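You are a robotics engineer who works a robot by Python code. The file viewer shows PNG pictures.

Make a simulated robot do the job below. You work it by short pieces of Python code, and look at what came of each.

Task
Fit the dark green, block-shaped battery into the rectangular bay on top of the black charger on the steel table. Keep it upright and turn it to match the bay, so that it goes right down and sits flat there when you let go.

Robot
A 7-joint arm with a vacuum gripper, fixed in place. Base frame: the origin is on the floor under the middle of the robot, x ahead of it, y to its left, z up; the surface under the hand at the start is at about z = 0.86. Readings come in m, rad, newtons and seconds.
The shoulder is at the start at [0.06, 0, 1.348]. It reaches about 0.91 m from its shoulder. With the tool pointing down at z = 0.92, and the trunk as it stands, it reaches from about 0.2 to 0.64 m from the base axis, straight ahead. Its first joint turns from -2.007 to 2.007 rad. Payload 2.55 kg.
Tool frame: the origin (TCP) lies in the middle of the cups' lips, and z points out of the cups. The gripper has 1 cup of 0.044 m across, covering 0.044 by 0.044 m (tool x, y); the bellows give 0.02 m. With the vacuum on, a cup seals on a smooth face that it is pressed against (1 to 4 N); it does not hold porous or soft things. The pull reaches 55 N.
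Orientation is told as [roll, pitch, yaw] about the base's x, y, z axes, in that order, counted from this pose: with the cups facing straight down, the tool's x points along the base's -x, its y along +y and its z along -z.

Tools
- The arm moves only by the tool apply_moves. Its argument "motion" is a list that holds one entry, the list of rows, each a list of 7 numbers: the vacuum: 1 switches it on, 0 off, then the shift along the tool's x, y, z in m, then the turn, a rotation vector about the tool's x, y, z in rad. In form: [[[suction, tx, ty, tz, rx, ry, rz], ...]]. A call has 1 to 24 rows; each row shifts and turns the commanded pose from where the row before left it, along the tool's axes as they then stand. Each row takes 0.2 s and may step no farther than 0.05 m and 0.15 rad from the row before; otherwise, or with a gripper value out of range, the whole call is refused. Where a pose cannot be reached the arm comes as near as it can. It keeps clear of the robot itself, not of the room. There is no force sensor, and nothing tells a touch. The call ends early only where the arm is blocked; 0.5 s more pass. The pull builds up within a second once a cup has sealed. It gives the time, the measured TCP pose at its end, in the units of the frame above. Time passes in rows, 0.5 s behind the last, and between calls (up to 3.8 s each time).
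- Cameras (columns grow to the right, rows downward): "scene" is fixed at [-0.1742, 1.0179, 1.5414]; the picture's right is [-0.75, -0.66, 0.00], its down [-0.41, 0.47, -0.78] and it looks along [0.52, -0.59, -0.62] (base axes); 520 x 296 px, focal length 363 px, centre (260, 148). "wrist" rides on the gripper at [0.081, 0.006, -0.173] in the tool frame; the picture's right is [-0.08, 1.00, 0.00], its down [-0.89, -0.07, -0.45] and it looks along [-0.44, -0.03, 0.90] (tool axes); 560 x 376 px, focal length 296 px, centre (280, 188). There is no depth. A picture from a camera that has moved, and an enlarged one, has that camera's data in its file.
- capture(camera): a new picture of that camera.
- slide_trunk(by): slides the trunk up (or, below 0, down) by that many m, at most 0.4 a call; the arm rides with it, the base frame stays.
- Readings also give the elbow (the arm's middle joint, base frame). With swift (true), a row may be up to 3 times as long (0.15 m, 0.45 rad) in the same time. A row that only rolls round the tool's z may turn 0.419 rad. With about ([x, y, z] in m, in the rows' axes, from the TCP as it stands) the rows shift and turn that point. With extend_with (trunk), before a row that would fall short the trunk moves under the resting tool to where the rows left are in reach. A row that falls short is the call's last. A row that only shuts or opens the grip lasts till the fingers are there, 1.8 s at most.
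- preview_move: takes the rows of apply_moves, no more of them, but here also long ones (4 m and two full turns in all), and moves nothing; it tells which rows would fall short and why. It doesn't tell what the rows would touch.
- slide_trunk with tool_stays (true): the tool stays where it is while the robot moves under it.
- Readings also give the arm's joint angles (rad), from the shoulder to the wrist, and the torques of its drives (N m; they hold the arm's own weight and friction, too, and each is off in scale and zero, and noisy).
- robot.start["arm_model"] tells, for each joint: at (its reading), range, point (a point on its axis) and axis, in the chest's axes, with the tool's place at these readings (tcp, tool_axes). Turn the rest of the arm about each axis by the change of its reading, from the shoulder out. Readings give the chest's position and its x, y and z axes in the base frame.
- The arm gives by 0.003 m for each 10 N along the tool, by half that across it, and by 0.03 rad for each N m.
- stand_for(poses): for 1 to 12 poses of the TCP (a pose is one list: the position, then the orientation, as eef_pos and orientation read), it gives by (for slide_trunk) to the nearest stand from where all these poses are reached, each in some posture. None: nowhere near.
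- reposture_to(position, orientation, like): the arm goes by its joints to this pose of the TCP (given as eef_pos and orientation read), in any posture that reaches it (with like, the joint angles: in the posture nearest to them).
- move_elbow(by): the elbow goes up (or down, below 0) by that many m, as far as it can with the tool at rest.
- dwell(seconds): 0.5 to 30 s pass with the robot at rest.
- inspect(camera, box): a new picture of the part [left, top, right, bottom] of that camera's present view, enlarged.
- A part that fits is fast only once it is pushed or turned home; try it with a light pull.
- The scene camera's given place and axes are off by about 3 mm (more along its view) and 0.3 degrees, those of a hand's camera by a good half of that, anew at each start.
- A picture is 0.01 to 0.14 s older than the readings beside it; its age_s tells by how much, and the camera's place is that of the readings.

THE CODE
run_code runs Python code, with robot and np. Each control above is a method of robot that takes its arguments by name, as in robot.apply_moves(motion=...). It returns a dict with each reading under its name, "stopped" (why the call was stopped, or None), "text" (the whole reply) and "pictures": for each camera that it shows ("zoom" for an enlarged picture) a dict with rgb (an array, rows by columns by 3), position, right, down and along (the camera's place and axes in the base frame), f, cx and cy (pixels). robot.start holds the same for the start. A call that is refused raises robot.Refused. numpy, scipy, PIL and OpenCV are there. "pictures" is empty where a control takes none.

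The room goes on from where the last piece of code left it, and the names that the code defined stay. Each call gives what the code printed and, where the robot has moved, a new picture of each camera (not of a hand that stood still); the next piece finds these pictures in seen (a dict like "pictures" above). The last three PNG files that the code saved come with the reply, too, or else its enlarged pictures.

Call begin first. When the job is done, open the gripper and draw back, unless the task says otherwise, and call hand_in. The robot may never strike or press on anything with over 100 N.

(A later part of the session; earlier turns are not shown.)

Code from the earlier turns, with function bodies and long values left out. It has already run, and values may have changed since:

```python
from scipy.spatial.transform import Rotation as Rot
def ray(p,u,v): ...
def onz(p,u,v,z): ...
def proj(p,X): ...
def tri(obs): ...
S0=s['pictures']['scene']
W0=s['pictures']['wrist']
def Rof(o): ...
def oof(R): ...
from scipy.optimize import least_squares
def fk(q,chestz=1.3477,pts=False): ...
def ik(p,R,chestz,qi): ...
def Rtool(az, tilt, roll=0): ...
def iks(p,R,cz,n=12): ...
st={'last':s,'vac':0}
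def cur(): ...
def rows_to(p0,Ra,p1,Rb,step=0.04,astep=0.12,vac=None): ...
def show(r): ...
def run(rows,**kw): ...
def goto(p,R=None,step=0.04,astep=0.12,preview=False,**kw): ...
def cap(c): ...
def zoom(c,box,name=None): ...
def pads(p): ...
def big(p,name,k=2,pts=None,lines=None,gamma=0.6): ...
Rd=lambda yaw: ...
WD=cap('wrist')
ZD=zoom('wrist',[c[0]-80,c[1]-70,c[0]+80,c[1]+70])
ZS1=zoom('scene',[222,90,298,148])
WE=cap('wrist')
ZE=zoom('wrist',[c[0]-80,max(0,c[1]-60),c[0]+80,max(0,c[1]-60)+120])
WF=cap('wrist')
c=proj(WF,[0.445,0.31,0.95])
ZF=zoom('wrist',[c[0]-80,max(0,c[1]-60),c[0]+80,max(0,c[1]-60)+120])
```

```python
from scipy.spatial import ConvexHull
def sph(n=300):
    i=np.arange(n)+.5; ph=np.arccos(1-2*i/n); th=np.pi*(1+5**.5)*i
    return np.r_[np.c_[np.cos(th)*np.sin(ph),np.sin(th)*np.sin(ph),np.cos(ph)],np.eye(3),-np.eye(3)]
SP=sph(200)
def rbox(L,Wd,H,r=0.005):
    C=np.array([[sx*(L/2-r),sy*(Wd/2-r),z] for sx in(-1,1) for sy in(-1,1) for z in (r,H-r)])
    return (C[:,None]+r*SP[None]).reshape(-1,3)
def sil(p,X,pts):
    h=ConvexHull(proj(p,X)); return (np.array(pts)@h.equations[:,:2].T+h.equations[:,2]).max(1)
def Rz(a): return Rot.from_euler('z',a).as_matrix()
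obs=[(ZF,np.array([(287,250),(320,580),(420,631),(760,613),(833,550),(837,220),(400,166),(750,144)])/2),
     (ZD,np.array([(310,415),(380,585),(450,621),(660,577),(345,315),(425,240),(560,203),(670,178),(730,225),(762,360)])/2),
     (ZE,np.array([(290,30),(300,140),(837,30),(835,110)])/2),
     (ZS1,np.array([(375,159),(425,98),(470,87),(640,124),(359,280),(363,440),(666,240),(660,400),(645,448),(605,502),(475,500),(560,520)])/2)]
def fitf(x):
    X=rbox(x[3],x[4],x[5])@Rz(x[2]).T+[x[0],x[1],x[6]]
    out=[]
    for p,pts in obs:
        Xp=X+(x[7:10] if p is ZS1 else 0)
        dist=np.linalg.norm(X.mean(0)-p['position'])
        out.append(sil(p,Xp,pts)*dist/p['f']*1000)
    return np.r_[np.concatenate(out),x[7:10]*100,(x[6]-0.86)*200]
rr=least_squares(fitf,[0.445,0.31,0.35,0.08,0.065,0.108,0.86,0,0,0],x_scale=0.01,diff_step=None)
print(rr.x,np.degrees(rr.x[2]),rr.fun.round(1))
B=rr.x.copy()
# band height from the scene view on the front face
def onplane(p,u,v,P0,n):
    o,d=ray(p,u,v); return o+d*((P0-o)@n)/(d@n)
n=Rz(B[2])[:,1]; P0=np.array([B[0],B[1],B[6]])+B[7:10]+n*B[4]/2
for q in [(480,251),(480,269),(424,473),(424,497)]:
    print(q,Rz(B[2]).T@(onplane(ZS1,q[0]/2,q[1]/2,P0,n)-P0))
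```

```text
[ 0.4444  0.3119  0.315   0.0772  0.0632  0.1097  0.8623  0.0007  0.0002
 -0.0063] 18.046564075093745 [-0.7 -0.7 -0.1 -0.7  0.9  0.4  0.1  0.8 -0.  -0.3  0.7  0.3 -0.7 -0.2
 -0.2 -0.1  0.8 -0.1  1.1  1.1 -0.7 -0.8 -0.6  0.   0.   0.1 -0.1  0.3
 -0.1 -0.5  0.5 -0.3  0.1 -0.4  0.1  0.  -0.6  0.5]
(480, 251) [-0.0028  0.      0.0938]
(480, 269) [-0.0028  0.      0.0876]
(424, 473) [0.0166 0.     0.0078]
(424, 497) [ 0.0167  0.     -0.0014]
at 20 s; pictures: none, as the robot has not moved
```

```python
e1,e2=onz(WF,484,0,0.86),onz(WF,545,345,0.86);print(e1,e2)
tt=(e2-e1)/np.linalg.norm(e2-e1); nn=np.array([tt[1],-tt[0],0]); print(nn,nn@e1)
print('sponge',onz(WF,500,335,0.88),'board',onz(WF,450,376,0.88),onz(WF,560,345,0.88))
print('chest',[onz(S0,*q,1.2) for q in [(391,58),(498,88)]],[onz(W0,*q,1.2) for q in [(150,150),(115,0),(30,222)]])
for az,C in ((20,[0.277,0.434]),(15,[0.29,0.39])):
  h=np.array([np.cos(np.radians(az)),np.sin(np.radians(az)),0])
  for back in (0.032,0.09):
    p=np.array(C+[0.922])-back*h
    for cz in (1.25,1.15):
        for q in iks(p,Rtool(az,90),cz):
            J=fk(q,cz,True); print(az,back,cz,q.round(2),'wrist',J[5].round(3),'edge',round(nn@(J[5]-e1),3),'elbow',J[3].round(2))
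```

```text
[0.2427 0.1859 0.86  ] [-0.2071  0.6732  0.86  ]
[0.7348 0.6783 0.    ] 0.30446018824487503
sponge [-0.0747  0.6521  0.88  ] board [-0.0495  0.7898  0.88  ] [-0.2011  0.6458  0.88  ]
chest [array([0.1032, 0.2608, 1.2   ]), array([-0.1114,  0.2527,  1.2   ])] [array([0.1162, 0.214 , 1.2   ]), array([0.0375, 0.218 , 1.2   ]), array([0.1618, 0.1159, 1.2   ])]
20 0.032 1.25 [-1.78  0.94  1.24  0.74  1.43 -1.54  2.93] wrist [-0.01   0.33   0.922] edge -0.088 elbow [0.01 0.23 1.22]
20 0.032 1.15 [-1.78  0.48  1.34  1.05  1.43 -1.53  2.87] wrist [-0.01   0.33   0.922] edge -0.088 elbow [0.02 0.21 1.22]
20 0.09 1.25 [-1.95  0.95  1.21  0.79  1.6  -1.58  2.95] wrist [-0.064  0.31   0.922] edge -0.141 elbow [-0.03  0.22  1.23]
20 0.09 1.15 [-1.95  0.5   1.3   1.09  1.6  -1.58  2.89] wrist [-0.064  0.31   0.922] edge -0.141 elbow [-0.02  0.2   1.22]
15 0.032 1.25 [-1.77  0.9   1.28  0.79  1.51 -1.56  2.98] wrist [-0.005  0.311  0.922] edge -0.097 elbow [0.01 0.23 1.23]
15 0.032 1.15 [-1.77  0.44  1.36  1.11  1.51 -1.56  2.91] wrist [-0.005  0.311  0.922] edge -0.097 elbow [0.02 0.21 1.22]
15 0.09 1.25 [-1.95  0.93  1.22  0.84  1.69 -1.59  2.99] wrist [-0.061  0.296  0.922] edge -0.148 elbow [-0.03  0.22  1.23]
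15 0.09 1.15 [-1.95  0.47  1.3   1.16  1.69 -1.6   2.93] wrist [-0.061  0.296  0.922] edge -0.148 elbow [-0.02  0.2   1.22]
at 20 s; pictures: none, as the robot has not moved
```

```python
az=25;C=[0.306,0.439]
h=np.array([np.cos(np.radians(az)),np.sin(np.radians(az)),0])
for back in (0.02,0.032,0.08):
    p=np.array(C+[0.922])-back*h
    for cz in (1.25,1.15):
        for q in iks(p,Rtool(az,90),cz):
            J=fk(q,cz,True); print(az,back,cz,q.round(2),'wrist',J[5].round(3),'edge',round(nn@(J[5]-e1),3),'elbow',J[3].round(2))
        print(robot.stand_for(poses=[list(p)+list(oof(Rtool(az,90)))])['text'])
goto([0.4444,0.3119,1.04],Rd(18))
goto([0.4444,0.3119,0.99],Rd(18),step=0.02)
z=zoom('scene',[210,70,310,150],'a.png')
```

```text
25 0.02 1.25 [-1.63  0.88  1.34  0.74  1.2  -1.5   2.97] wrist [0.04  0.315 0.922] edge -0.061 elbow [0.05 0.22 1.23]
by: -0.1
25 0.02 1.15 [-1.63  0.4   1.43  1.06  1.2  -1.48  2.91] wrist [0.04  0.315 0.922] edge -0.061 elbow [0.05 0.2  1.22]
by: -0.1
25 0.032 1.25 [-1.67  0.87  1.35  0.75  1.23 -1.51  2.98] wrist [0.03  0.31  0.922] edge -0.072 elbow [0.04 0.22 1.23]
by: -0.1
25 0.032 1.15 [-1.67  0.4   1.43  1.08  1.24 -1.49  2.92] wrist [0.03  0.31  0.922] edge -0.072 elbow [0.04 0.2  1.22]
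by: -0.1
25 0.08 1.25 [-1.82  0.85  1.39  0.77  1.38 -1.54  3.  ] wrist [-0.014  0.29   0.922] edge -0.118 elbow [0.01 0.21 1.23]
25 0.08 1.25 [-1.82  1.36  0.25  1.67  1.38 -1.6  -3.  ] wrist [-0.014  0.29   0.922] edge -0.118 elbow [-0.02  0.3   1.24]
by: -0.3
25 0.08 1.15 [-1.82  0.38  1.43  1.14  1.38 -1.53  2.94] wrist [-0.014  0.29   0.922] edge -0.118 elbow [0.01 0.19 1.22]
by: -0.3
t 23.6 p [0.444, 0.3097, 1.0423] z-ax [-0.007 -0.002 -1.   ] x-ax [-0.949 -0.316  0.007] q [-0.675, 0.644, 0.538, 1.218, 0.005, 0.747, 0.351] chest z 1.3725 stopped None
t 24.7 p [0.4451, 0.3129, 0.9874] z-ax [-0.003 -0.002 -1.   ] x-ax [-0.952 -0.306  0.003] q [-0.677, 0.752, 0.555, 1.155, 0.005, 0.679, 0.361] chest z 1.3633 stopped None
at 25 s; pictures: scene, wrist, a.png
```

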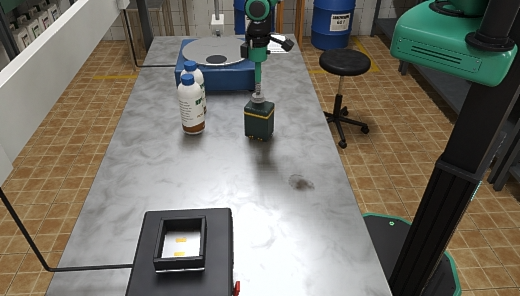

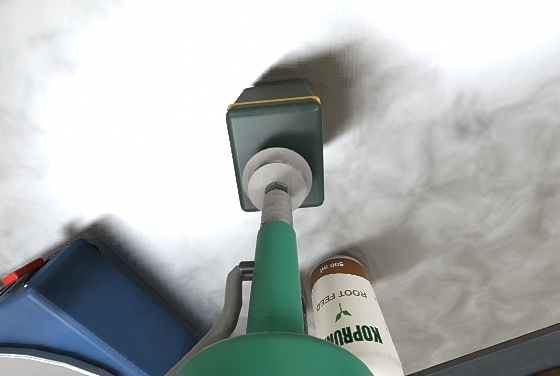

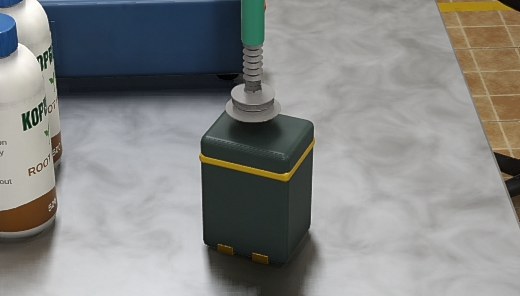

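```python
def rel(d,rv=(0,0,0),step=0.04,astep=0.12,**kw):
    p,R=cur(); return goto(p+np.array(d),Rot.from_rotvec(rv).as_matrix()@R,step,astep,**kw)
def dwell(t=0.5):
    r=robot.dwell(seconds=t); st['last']=r; show(r); print('   tq',r['joint torques']); return r
dwell()
st['vac']=1
p,R=cur()
rel([0.4444-p[0],0.3119-p[1],0.965-p[2]],step=0.005)
dwell(1.0)
z=zoom('scene',[210,70,310,150],'a.png')
```

```text
t 25.2 p [0.4452, 0.3133, 0.9888] z-ax [-0.003 -0.001 -1.   ] x-ax [-0.952 -0.306  0.003] q [-0.679, 0.747, 0.557, 1.159, 0.005, 0.677, 0.363] chest z 1.3632 stopped None
   tq [0.37, -16.79, -9.59, -4.45, -0.11, -0.04, 0.09]
t 26.4 p [0.4419, 0.3121, 0.9696] z-ax [-0.001 -0.001 -1.   ] x-ax [-0.952 -0.306  0.001] q [-0.679, 0.81, 0.555, 1.121, 0.005, 0.66, 0.363] chest z 1.3642 stopped None
t 27.4 p [0.4416, 0.3108, 0.9695] z-ax [-0.001 -0.    -1.   ] x-ax [-0.952 -0.306  0.001] q [-0.677, 0.81, 0.555, 1.121, 0.005, 0.658, 0.361] chest z 1.3639 stopped None
   tq [1.31, 12.17, 11.99, 7.59, -0.45, -0.84, 0.1]
at 27 s; pictures: scene, wrist, a.png
```

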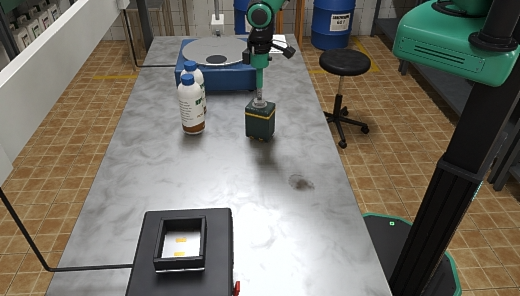

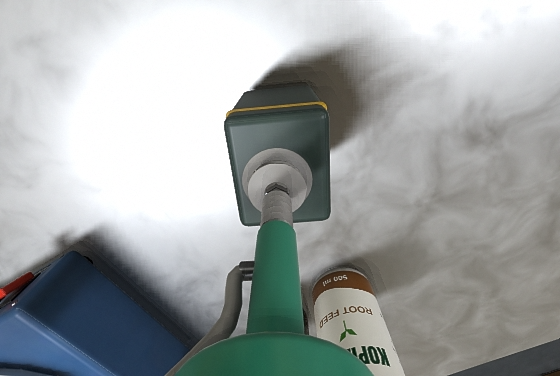

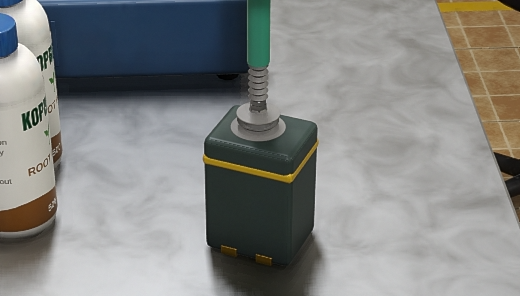

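```python
rel([0,0,0.01],step=0.005); dwell()
rel([0,0,0.03],step=0.01); r=dwell()
tq_top=np.array(r['joint torques'])
z=zoom('scene',[210,70,310,150],'a.png')
```

```text
t 29.1 p [0.4426, 0.3125, 0.9736] z-ax [-0.001 -0.001 -1.   ] x-ax [-0.952 -0.306  0.001] q [-0.679, 0.794, 0.553, 1.129, 0.002, 0.665, 0.365] chest z 1.3648 stopped None
t 29.6 p [0.4426, 0.3125, 0.9734] z-ax [-0.001 -0.001 -1.   ] x-ax [-0.952 -0.306  0.001] q [-0.679, 0.794, 0.555, 1.129, 0.002, 0.665, 0.365] chest z 1.3648 stopped None
   tq [0.52, 7.52, 9.08, 6.38, -0.1, -0.04, 0.06]
t 31.4 p [0.4433, 0.3117, 1.0053] z-ax [-0.001 -0.001 -1.   ] x-ax [-0.952 -0.306  0.001] q [-0.679, 0.723, 0.545, 1.169, 0.002, 0.705, 0.365] chest z 1.3648 stopped None
t 31.9 p [0.4434, 0.3119, 1.0055] z-ax [-0.001 -0.001 -1.   ] x-ax [-0.952 -0.306  0.001] q [-0.679, 0.723, 0.546, 1.171, 0.002, 0.705, 0.365] chest z 1.3648 stopped None
   tq [0.43, 7.98, 9.42, 6.7, -0.1, -0.06, 0.06]
at 32 s; pictures: scene, wrist, a.png
```

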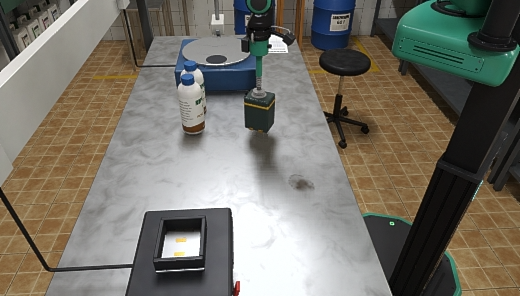

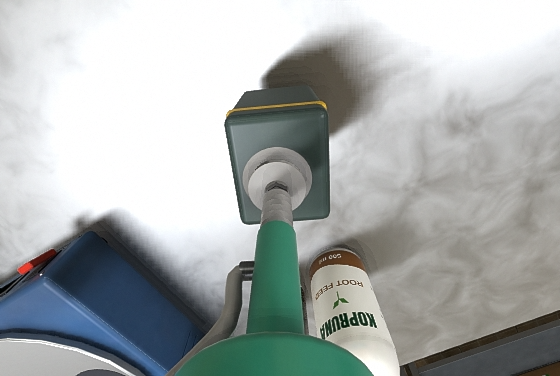

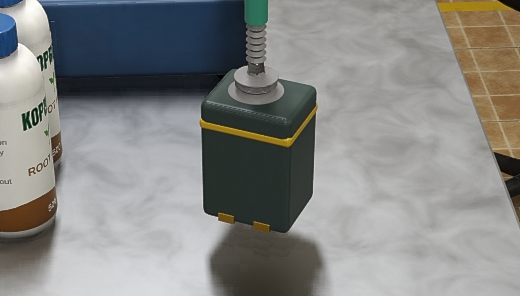

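```python
goto([0.306,0.439,1.005],Rd(115),step=0.02,astep=0.1,preview=True)
goto([0.306,0.439,1.005],Rd(115),step=0.02,astep=0.1)
dwell()
p,R=cur()
goto([0.306,0.439,0.98],Rd(115),step=0.01)
dwell()
z=zoom('scene',[220,95,320,195],'a.png')
```

```text
every row is in reach 17
t 35.9 p [0.3064, 0.4376, 1.0045] z-ax [ 0.008  0.005 -1.   ] x-ax [ 0.425 -0.905 -0.001] q [-1.056, 0.742, 0.529, 1.154, -0.002, 0.709, -0.953] chest z 1.3648 stopped None
t 36.4 p [0.3062, 0.4374, 1.0044] z-ax [ 0.006  0.005 -1.   ] x-ax [ 0.424 -0.906 -0.002] q [-1.056, 0.742, 0.531, 1.154, -0.002, 0.709, -0.951] chest z 1.3648 stopped None
   tq [0.54, 8.08, 9.27, 6.49, -0.13, -0.08, 0.07]
t 37.5 p [0.3053, 0.4381, 0.9791] z-ax [ 0.    -0.001 -1.   ] x-ax [ 0.423 -0.906  0.001] q [-1.058, 0.812, 0.529, 1.112, 0.002, 0.689, -0.951] chest z 1.3648 stopped None
t 38.0 p [0.3054, 0.4379, 0.9792] z-ax [ 0.    -0.001 -1.   ] x-ax [ 0.423 -0.906  0.001] q [-1.058, 0.812, 0.529, 1.112, 0.002, 0.689, -0.951] chest z 1.3648 stopped None
   tq [0.44, 7.78, 9.21, 6.59, -0.12, -0.06, 0.07]
at 38 s; pictures: scene, wrist, a.png
```

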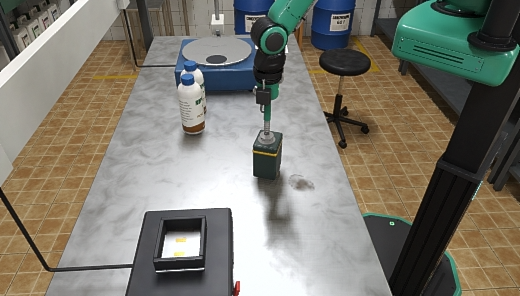

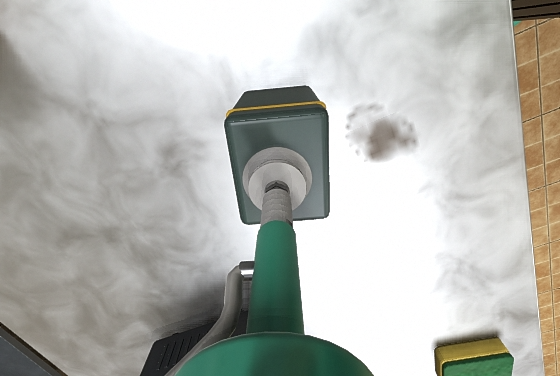

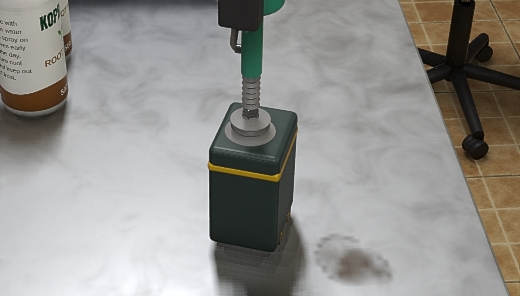

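```python
rel([0,0,-0.006],step=0.003); dwell()
rel([0,0,-0.003],step=0.003); dwell()
rel([0,0,-0.002],step=0.003); dwell()
```

```text
t 38.8 p [0.3062, 0.4396, 0.9744] z-ax [ 0.    -0.001 -1.   ] x-ax [ 0.423 -0.906  0.001] q [-1.059, 0.827, 0.527, 1.1, 0.002, 0.688, -0.951] chest z 1.3648 stopped None
t 39.3 p [0.3047, 0.4409, 0.9737] z-ax [ 0.    -0.001 -1.   ] x-ax [ 0.423 -0.906  0.001] q [-1.061, 0.827, 0.527, 1.101, 0.002, 0.686, -0.949] chest z 1.3648 stopped None
   tq [0.46, 8.08, 9.19, 6.57, -0.08, -0.07, 0.05]
t 40.0 p [0.3042, 0.4402, 0.9717] z-ax [ 0.    -0.001 -1.   ] x-ax [ 0.423 -0.906  0.001] q [-1.059, 0.831, 0.531, 1.1, 0.002, 0.681, -0.951] chest z 1.3648 stopped None
t 40.5 p [0.3042, 0.4402, 0.9717] z-ax [ 0.    -0.001 -1.   ] x-ax [ 0.423 -0.906  0.001] q [-1.059, 0.831, 0.529, 1.1, 0.002, 0.681, -0.951] chest z 1.3648 stopped None
   tq [0.34, 7.62, 9.31, 6.47, -0.1, -0.06, 0.07]
t 40.9 p [0.3062, 0.4401, 0.9713] z-ax [ 0.001 -0.003 -1.   ] x-ax [ 0.423 -0.906  0.003] q [-1.059, 0.838, 0.527, 1.094, 0.0, 0.684, -0.949] chest z 1.3647 stopped None
t 41.4 p [0.3062, 0.4401, 0.9712] z-ax [ 0.001 -0.003 -1.   ] x-ax [ 0.423 -0.906  0.003] q [-1.059, 0.84, 0.527, 1.094, 0.002, 0.684, -0.949] chest z 1.3646 stopped None
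   tq [1.13, 9.6, 10.98, 7.44, -0.35, -0.14, 0.0]
at 41 s; pictures: scene, wrist
```

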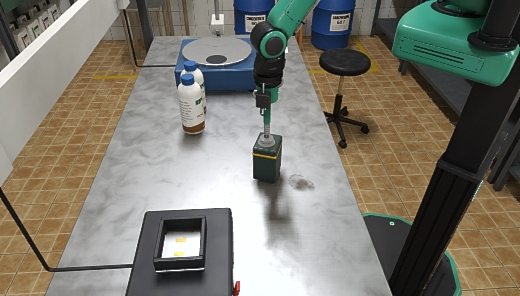

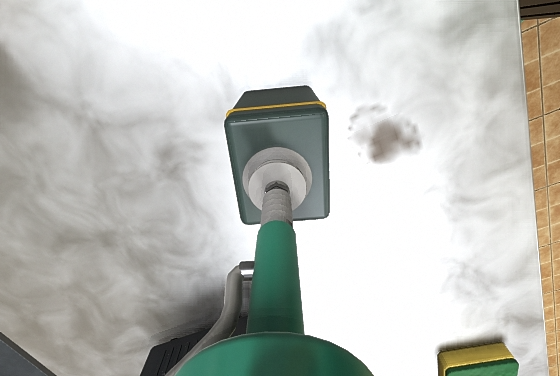

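```python
st['vac']=0
run([[0,0,0,0,0,0,0]]); dwell(1.0)
rel([0,0,0.015],step=0.005); dwell()
rel([0,0,0.08],step=0.03)
goto([0.285,0.49,1.08],Rd(115)); dwell()
WG=cap('wrist'); c=proj(WG,[0.306,0.44,0.95])
ZG=zoom('wrist',[c[0]-80,max(0,c[1]-60),c[0]+80,max(0,c[1]-60)+120]); big(ZG,'a.png',gamma=0.7)
c=proj(S0,[0.306,0.44,0.915])
ZS2=zoom('scene',[c[0]-40,c[1]-32,c[0]+40,c[1]+32]); big(ZS2,'b.png',gamma=0.7)
```

```text
t 43.1 p [0.3058, 0.4393, 0.9688] z-ax [ 0.    -0.003 -1.   ] x-ax [ 0.423 -0.906  0.003] q [-1.059, 0.824, 0.536, 1.11, 0.0, 0.672, -0.948] chest z 1.3634 stopped None
t 44.1 p [0.3055, 0.4397, 0.9689] z-ax [ 0.    -0.003 -1.   ] x-ax [ 0.423 -0.906  0.003] q [-1.061, 0.824, 0.536, 1.11, 0.0, 0.672, -0.948] chest z 1.3634 stopped None
   tq [0.43, -17.17, -9.38, -4.16, -0.13, -0.08, 0.06]
t 45.2 p [0.3066, 0.439, 0.9827] z-ax [ 0.001 -0.003 -1.   ] x-ax [ 0.423 -0.906  0.003] q [-1.059, 0.787, 0.532, 1.131, 0.0, 0.689, -0.949] chest z 1.3634 stopped None
t 45.7 p [0.3066, 0.4391, 0.9826] z-ax [ 0.    -0.003 -1.   ] x-ax [ 0.423 -0.906  0.003] q [-1.059, 0.787, 0.532, 1.131, 0.0, 0.691, -0.949] chest z 1.3634 stopped None
   tq [0.39, -17.02, -9.71, -4.36, -0.12, -0.07, 0.07]
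t 46.7 p [0.3066, 0.4393, 1.0646] z-ax [ 0.001 -0.003 -1.   ] x-ax [ 0.423 -0.906  0.003] q [-1.058, 0.595, 0.504, 1.211, 0.0, 0.827, -0.951] chest z 1.3582 stopped None
t 47.6 p [0.2856, 0.4912, 1.0807] z-ax [-0.004 -0.003 -1.   ] x-ax [ 0.423 -0.906  0.001] q [-1.136, 0.703, 0.415, 1.059, 0.005, 0.962, -0.874] chest z 1.3491 stopped None
t 48.1 p [0.2859, 0.4928, 1.0798] z-ax [-0.004 -0.003 -1.   ] x-ax [ 0.423 -0.906  0.001] q [-1.138, 0.705, 0.415, 1.059, 0.005, 0.962, -0.874] chest z 1.3491 stopped None
   tq [0.45, -17.86, -10.09, -4.94, -0.13, -0.09, 0.07]
at 48 s; pictures: scene, wrist, a.png, b.png
```

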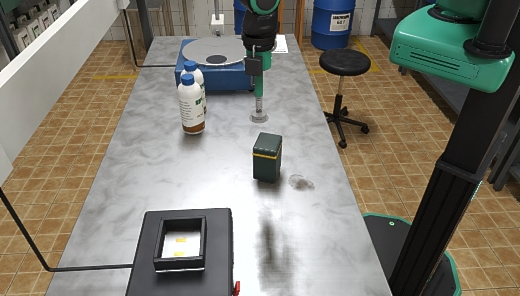

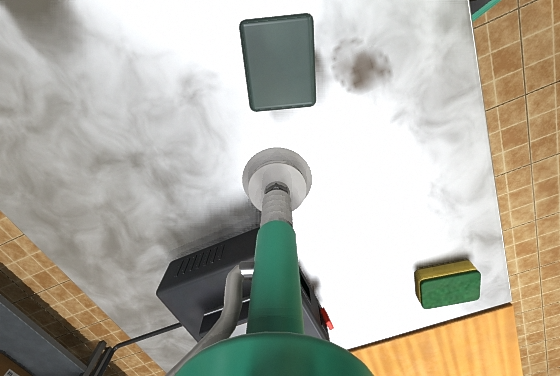

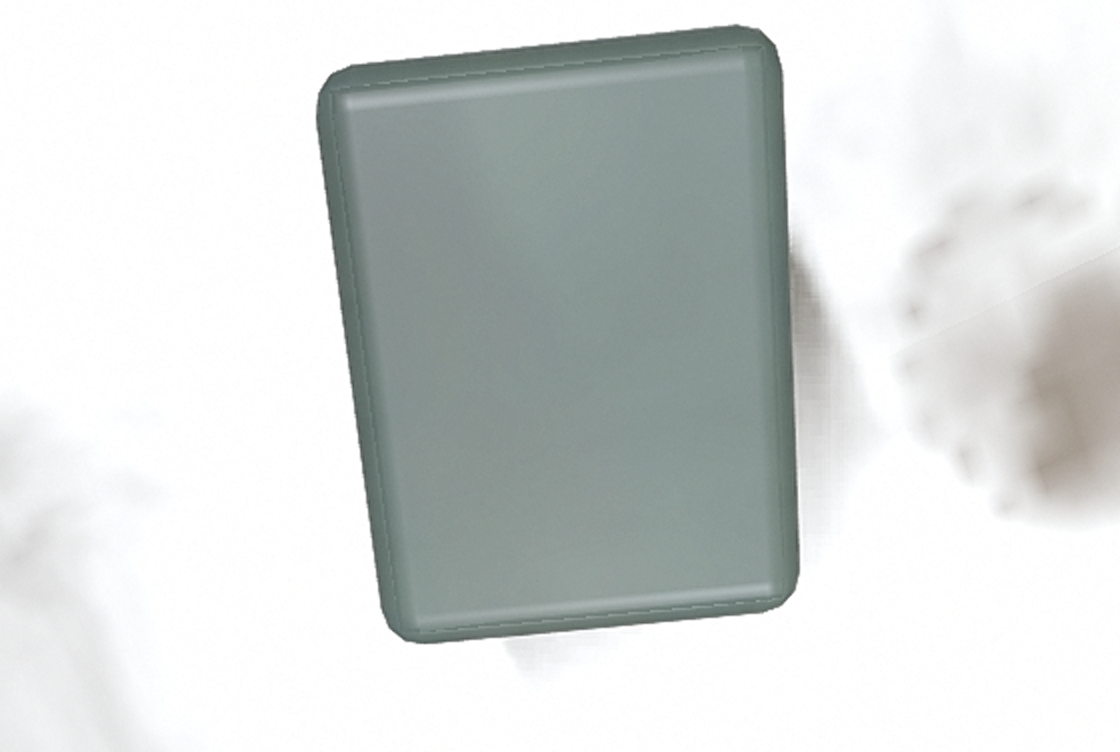

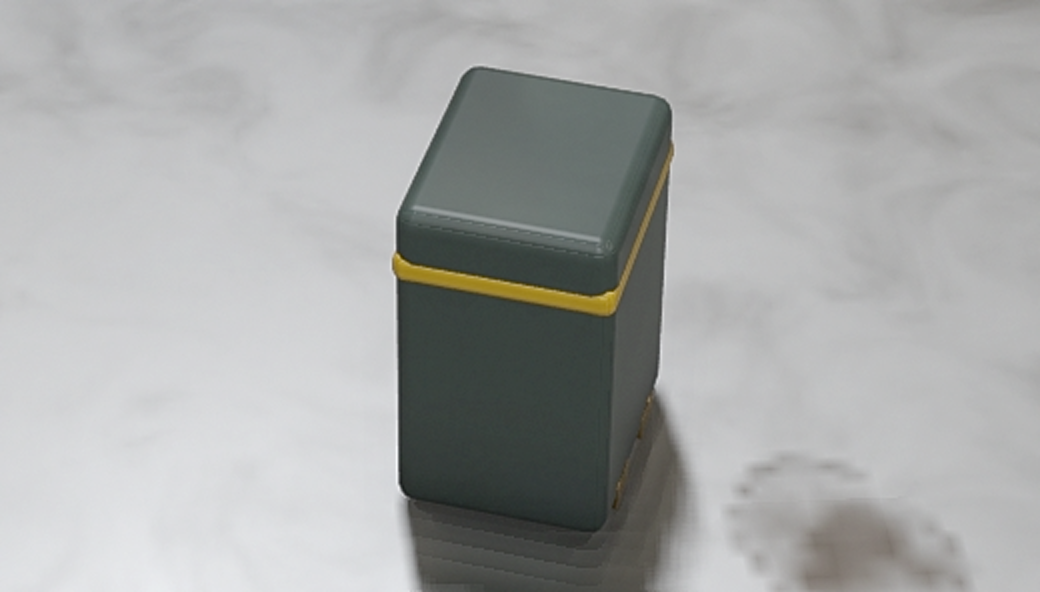

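```python
obs2=[(ZG,np.array([(322,150),(376,570),(470,639),(740,615),(798,530),(784,110),(400,60),(690,29)])/2),
      (ZS2,np.array([(410,187),(455,90),(510,71),(630,91),(397,320),(399,460),(669,200),(660,350),(450,507),(560,526)])/2)]
def fit2(x):
    X=rbox(x[3],x[4],0.1095)@Rz(x[2]).T+[x[0],x[1],0.8605]
    out=[]
    for p,pts in obs2:
        Xp=X+(x[5:8] if p is ZS2 else 0)
        out.append(sil(p,Xp,pts)*np.linalg.norm(X.mean(0)-p['position'])/p['f']*1000)
    return np.r_[np.concatenate(out),x[5:8]*100]
rr=least_squares(fit2,[0.306,0.44,np.radians(115),0.078,0.064,0,0,0],x_scale=0.01)
print(rr.x,np.degrees(rr.x[2]),rr.fun.round(1)); B2=rr.x.copy()
goto([0.24,0.42,1.18],Rd(10)); 
pp=np.array([0.245,0.41,1.15]); Rs=Rtool(25,90,-8)
sol=iks(pp,Rs,st['last']['chest position'][2]); print([q.round(2) for q in sol])
```

```text
[ 0.3067  0.4355  2.0173  0.0775  0.0635  0.0022 -0.0017 -0.005 ] 115.58068966926119 [-0.1  0.2  0.   0.2  0.   0.1 -0.   0.2 -0.2  0.1 -0.1 -0.2 -0.   0.1
  0.2 -0.3  0.1 -0.5  0.2 -0.2 -0.5]
t 51.9 p [0.2377, 0.4183, 1.1791] z-ax [ 0.004  0.002 -1.   ] x-ax [-0.985 -0.174 -0.004] q [-1.168, 0.255, 0.48, 1.445, -0.002, 0.956, 0.993] chest z 1.3614 stopped None
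[array([-1.78,  0.33,  1.4 ,  1.21,  1.35, -1.52,  2.79])]
at 52 s; pictures: scene, wrist
```

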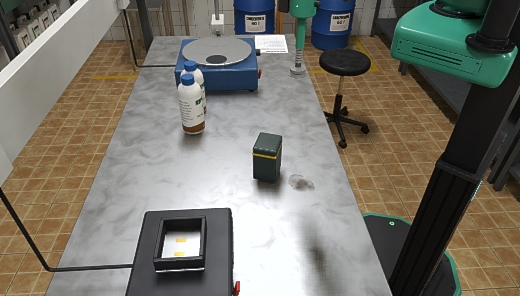

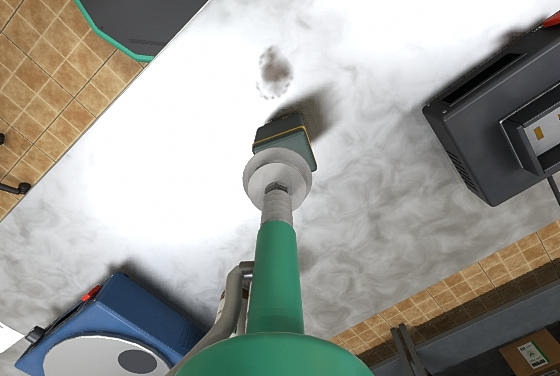

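```python
pp=np.array([0.27,0.47,1.14]); Rs=Rtool(25.5,90,-6)
sol=iks(pp,Rs,st['last']['chest position'][2]); print([q.round(2) for q in sol])
r=robot.reposture_to(position=list(map(float,pp)),orientation=list(map(float,oof(Rs))),like=list(map(float,sol[0])))
st['last']=r; show(r); print(r['text'])
```

```text
[array([-1.67,  0.5 ,  1.31,  1.01,  1.24, -1.46,  2.73])]
t 58.8 p [0.2693, 0.4701, 1.1392] z-ax [0.903 0.429 0.003] x-ax [-0.047  0.092  0.995] q [-1.672, 0.445, 1.103, 1.297, 1.243, -1.475, 2.761] chest z 1.3213 stopped None
time_s: 58.8
eef_pos: [0.2693, 0.4701, 1.1392]
orientation: [1.597, 1.467, -1.101]
joint angles: [-1.672, 0.445, 1.103, 1.297, 1.243, -1.475, 2.761]
joint torques: [0.63, -12.76, -8.07, -3.17, -0.41, -0.95, 0.12]
elbow: [0.0379, 0.2248, 1.4299]
trunk travel left (down, up): [-0.913, 0.077]
chest position: [-0.001, 0.0043, 1.3213]
chest axes: [[1.0, 0.0, 0.0007], [0.0, 1.0, -0.0028], [-0.0007, 0.0028, 1.0]]
at 59 s; pictures: scene, wrist
```

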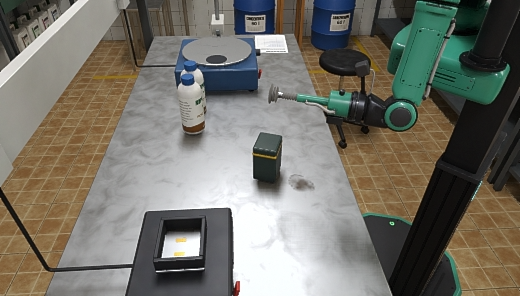

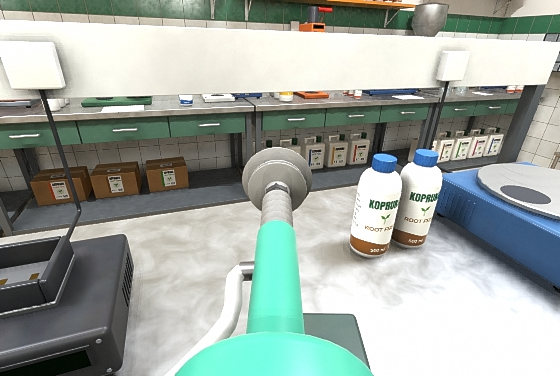

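```python
r=robot.slide_trunk(by=-0.08); st['last']=r; show(r)
AZ=np.degrees(B2[2])-90; h=np.array([np.cos(np.radians(AZ)),np.sin(np.radians(AZ)),0])
Cb=np.array([0.3062,0.4372,0])
pre=Cb-(0.032+0.035)*h
Rs=Rtool(AZ,90,-6)
goto(pre+[0,0,1.01],Rs,step=0.02,preview=True)
goto(pre+[0,0,1.01],Rs,step=0.02)
r=robot.slide_trunk(by=-0.05); st['last']=r; show(r)
z=zoom('scene',[240,100,440,220],'a.png')
```

```text
t 60.3 p [0.2703, 0.4705, 1.0612] z-ax [0.903 0.429 0.002] x-ax [-0.046  0.094  0.995] q [-1.672, 0.442, 1.114, 1.288, 1.241, -1.475, 2.759] chest z 1.2433 stopped None
every row is in reach 5
t 61.9 p [0.2469, 0.4079, 1.0099] z-ax [ 0.902  0.431 -0.003] x-ax [-0.043  0.097  0.994] q [-1.773, 0.504, 1.227, 1.306, 1.328, -1.543, 2.937] chest z 1.2433 stopped None
t 63.1 p [0.2463, 0.4085, 0.9593] z-ax [ 0.902  0.432 -0.003] x-ax [-0.043  0.097  0.994] q [-1.772, 0.503, 1.23, 1.3, 1.328, -1.543, 2.932] chest z 1.1938 stopped None
at 63 s; pictures: scene, wrist, a.png
```

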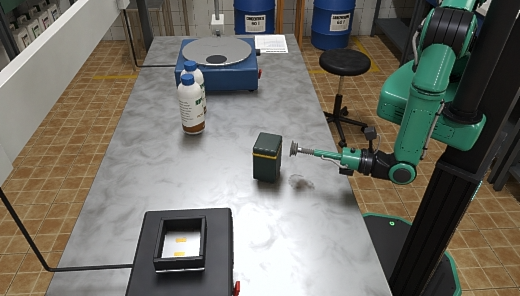

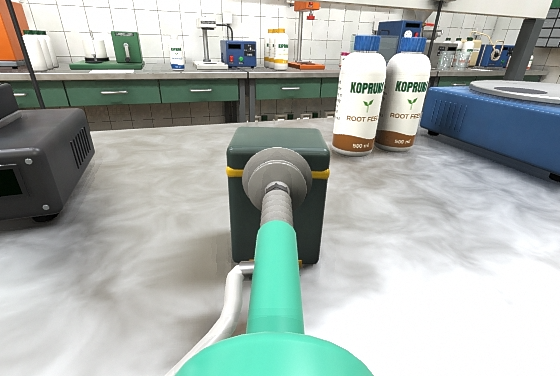

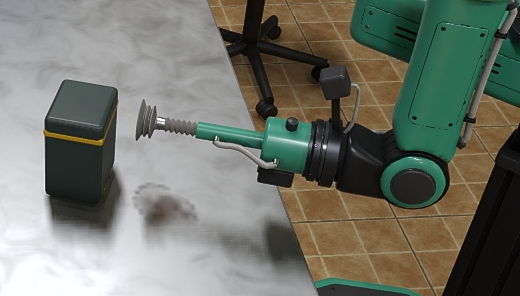

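```python
dwell()
zg2=zoom('scene',[325,135,385,185]); 
p,R=cur()
L=[[p+R@[x,0,z] for z in (-0.10,-0.2)] for x in (0,)]+[[p+R@[x,y,z] for z in (-0.12,-0.17)] for x,y in ((-0.04,-0.012),(-0.05,-0.012),(-0.06,-0.012))]
big(zg2,'a.png',lines=L)
WH=cap('wrist'); ZH=zoom('wrist',[190,110,370,280])
X=np.array([[sx*0.0388,0.0318,z] for sx,z in ((-1,0),(1,0),(1,0.109),(-1,0.109),(-1,0))])@Rz(B2[2]).T+[Cb[0],Cb[1],0.86]
X2=np.array([[sx*0.0388,0.0318,z] for sx,z in ((-1,0.086),(1,0.086))])@Rz(B2[2]).T+[Cb[0],Cb[1],0.86]
big(ZH,'b.png',lines=[X,X2])
```

```text
t 63.6 p [0.2463, 0.4086, 0.9594] z-ax [ 0.902  0.431 -0.003] x-ax [-0.043  0.097  0.994] q [-1.772, 0.503, 1.23, 1.299, 1.328, -1.543, 2.932] chest z 1.1939 stopped None
   tq [0.51, -11.77, -6.5, -1.61, -0.21, -0.95, 0.07]
at 64 s; pictures: scene, wrist, a.png, b.png
```

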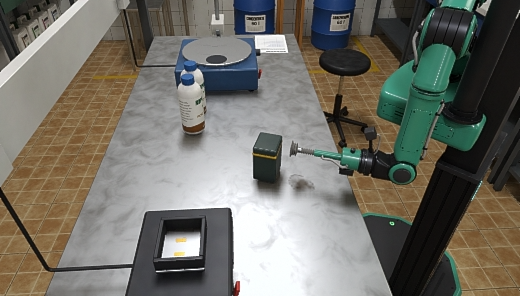

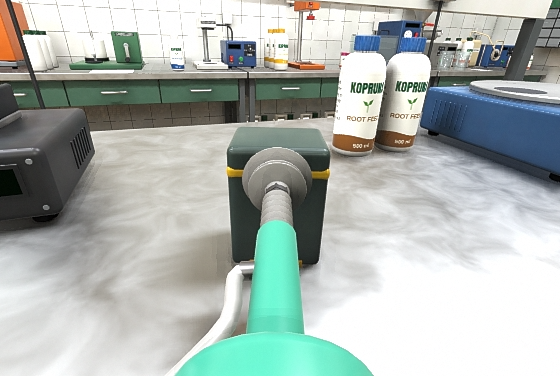

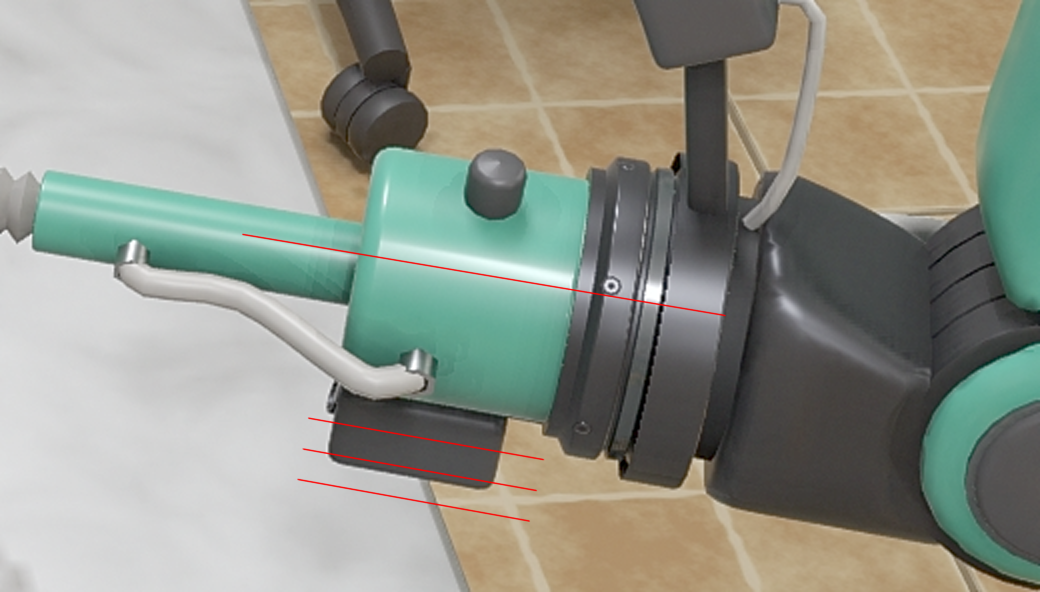

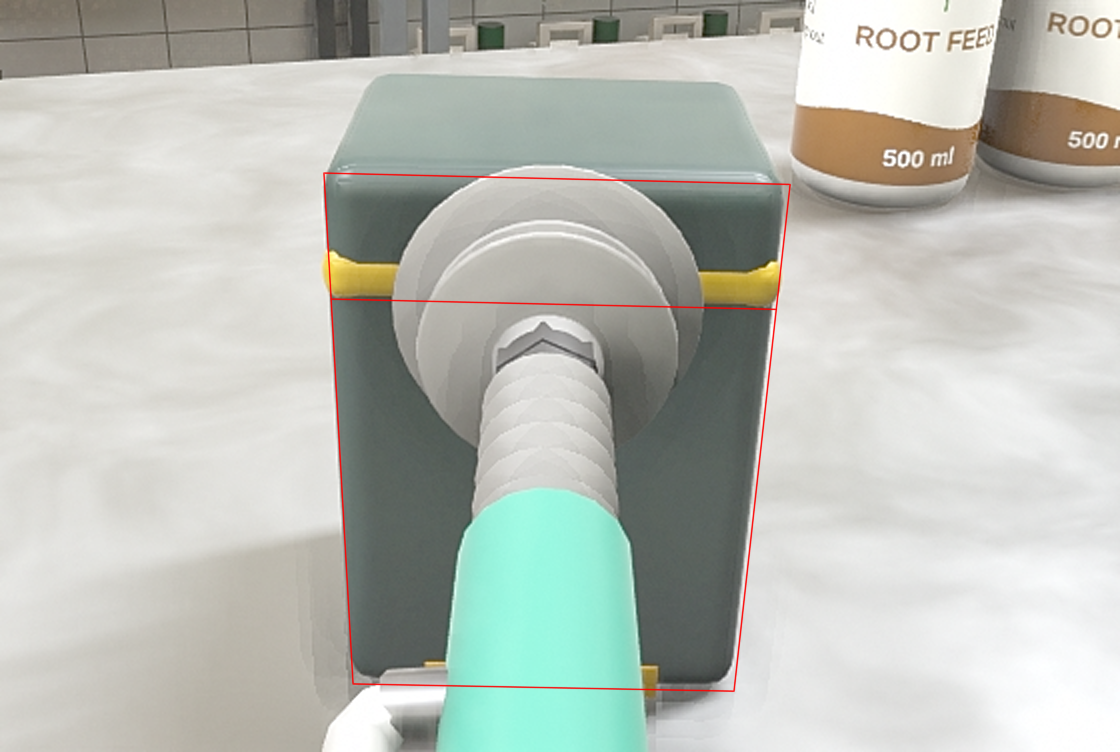

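```python
r=robot.slide_trunk(by=-0.0365); st['last']=r; show(r); dwell()
goto(Cb-(0.032+0.008)*h+[0,0,0.9228],Rs,step=0.01); r=dwell(); tq_free=np.array(r['joint torques'])
z=zoom('scene',[240,115,400,205],'a.png')
ZH=zoom('wrist',[190,70,370,240])
big(ZH,'b.png',lines=[X,X2])
```

```text
t 64.7 p [0.247, 0.409, 0.9239] z-ax [ 0.902  0.433 -0.003] x-ax [-0.044  0.097  0.994] q [-1.772, 0.501, 1.234, 1.295, 1.328, -1.541, 2.93] chest z 1.1584 stopped None
t 65.2 p [0.247, 0.4091, 0.9235] z-ax [ 0.902  0.432 -0.003] x-ax [-0.043  0.097  0.994] q [-1.772, 0.503, 1.234, 1.293, 1.328, -1.541, 2.93] chest z 1.1584 stopped None
   tq [0.43, -12.0, -6.37, -1.53, -0.25, -0.96, 0.08]
t 66.3 p [0.2703, 0.4177, 0.9206] z-ax [0.904 0.429 0.005] x-ax [-0.051  0.096  0.994] q [-1.689, 0.531, 1.227, 1.264, 1.246, -1.538, 2.923] chest z 1.1584 stopped None
t 66.8 p [0.2706, 0.418, 0.9211] z-ax [0.903 0.429 0.005] x-ax [-0.05   0.094  0.994] q [-1.688, 0.527, 1.227, 1.265, 1.244, -1.536, 2.923] chest z 1.1584 stopped None
   tq [0.34, -12.19, -6.61, -1.82, -0.21, -1.0, 0.08]
at 67 s; pictures: scene, wrist, a.png, b.png
```

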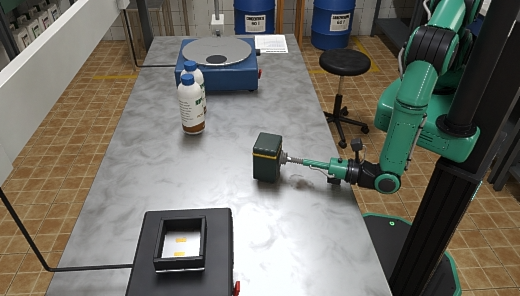

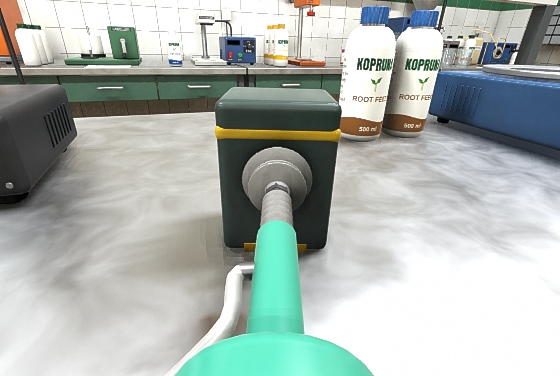

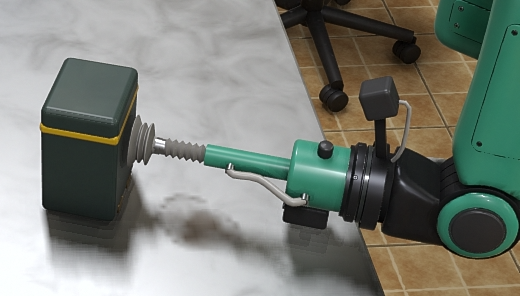

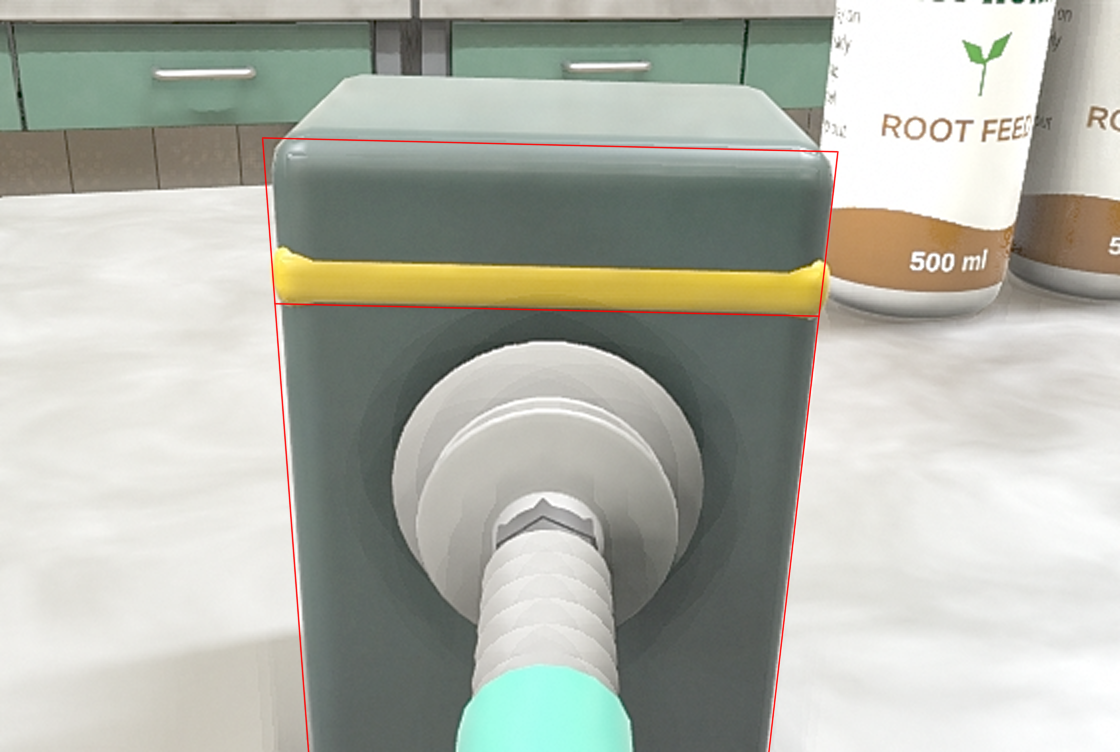

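```python
lat=np.array([-h[1],h[0],0])
rel(0.0015*lat+[0,0,0.001]+0.003*h)
st['vac']=1
for i in range(7):
    rel(0.002*h); r=dwell(0.8)
    p,R=cur(); d=(p-Cb)@h+0.0318
    dq=np.array(r['joint torques'])-tq_free
    print('depth',round(d,4),'lat',round((p-Cb)@lat,4),dq.round(1))
    if abs(dq[0])>5 or d>0.005: break
z=zoom('scene',[240,115,340,195],'a.png')
```

```text
t 67.5 p [0.2725, 0.4204, 0.9234] z-ax [0.903 0.43  0.004] x-ax [-0.049  0.093  0.995] q [-1.682, 0.531, 1.222, 1.26, 1.241, -1.534, 2.916] chest z 1.1584 stopped None
t 69.0 p [0.2743, 0.4214, 0.9242] z-ax [0.904 0.428 0.003] x-ax [-0.049  0.096  0.994] q [-1.66, 0.536, 1.216, 1.253, 1.22, -1.52, 2.909] chest z 1.1595 stopped None
t 69.8 p [0.2744, 0.4215, 0.9242] z-ax [0.904 0.428 0.003] x-ax [-0.049  0.096  0.994] q [-1.658, 0.536, 1.216, 1.253, 1.218, -1.52, 2.909] chest z 1.1595 stopped None
   tq [15.32, -17.47, -14.73, -8.39, -0.67, -1.18, 0.09]
depth -0.0037 lat -0.0004 [15.  -5.3 -8.1 -6.6 -0.5 -0.2  0. ]
at 70 s; pictures: scene, wrist, a.png
```

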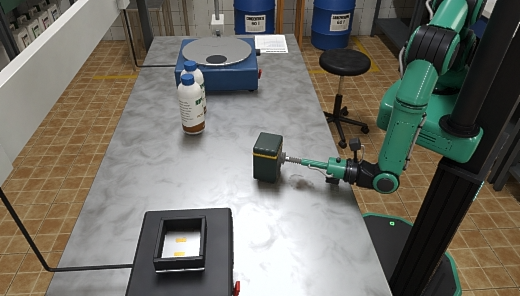

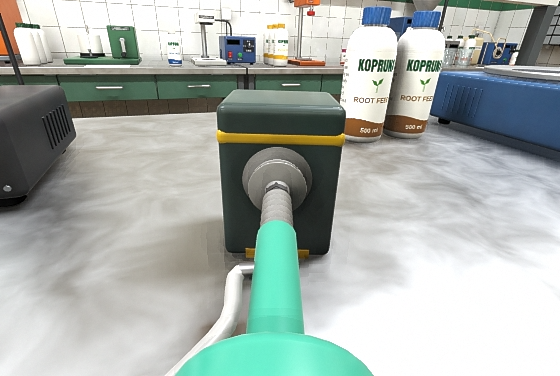

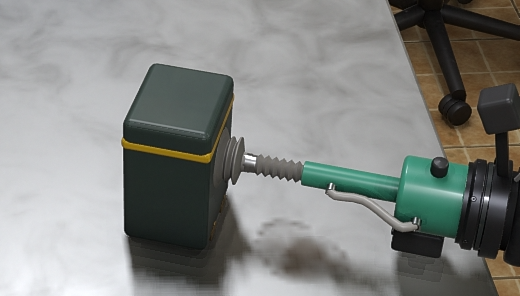

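```python
pG,RG=cur()
ZI=zoom('wrist',[190,70,370,270]); big(ZI,'a.png')
rel([0,0,0.01],step=0.005); dwell()
rel([0,0,0.02],step=0.01); r=dwell(1.0)
ZJ=zoom('wrist',[190,70,370,270]); big(ZJ,'b.png')
p,R=cur(); c=proj(S0,p+0.03*h)
ZS3=zoom('scene',[c[0]-40,c[1]-32,c[0]+40,c[1]+32]); big(ZS3,'c.png',gamma=0.7)
```

```text
t 70.9 p [0.2737, 0.4221, 0.9341] z-ax [ 0.903  0.429 -0.001] x-ax [-0.044  0.096  0.994] q [-1.658, 0.49, 1.216, 1.288, 1.218, -1.513, 2.901] chest z 1.1594 stopped None
t 71.4 p [0.2754, 0.4227, 0.9318] z-ax [0.903 0.429 0.001] x-ax [-0.046  0.094  0.995] q [-1.658, 0.494, 1.218, 1.285, 1.216, -1.515, 2.904] chest z 1.1594 stopped None
   tq [15.51, -19.14, -15.52, -8.83, -0.45, -2.67, 0.06]
t 72.2 p [0.2739, 0.4234, 0.9532] z-ax [ 0.901  0.433 -0.   ] x-ax [-0.045  0.094  0.995] q [-1.656, 0.412, 1.213, 1.346, 1.216, -1.506, 2.882] chest z 1.1595 stopped None
t 73.2 p [0.274, 0.4235, 0.9529] z-ax [0.903 0.43  0.001] x-ax [-0.046  0.094  0.995] q [-1.656, 0.415, 1.213, 1.344, 1.216, -1.506, 2.882] chest z 1.1594 stopped None
   tq [15.77, -18.29, -15.63, -8.99, -0.49, -2.62, 0.06]
at 73 s; pictures: scene, wrist, a.png, b.png, c.png
```

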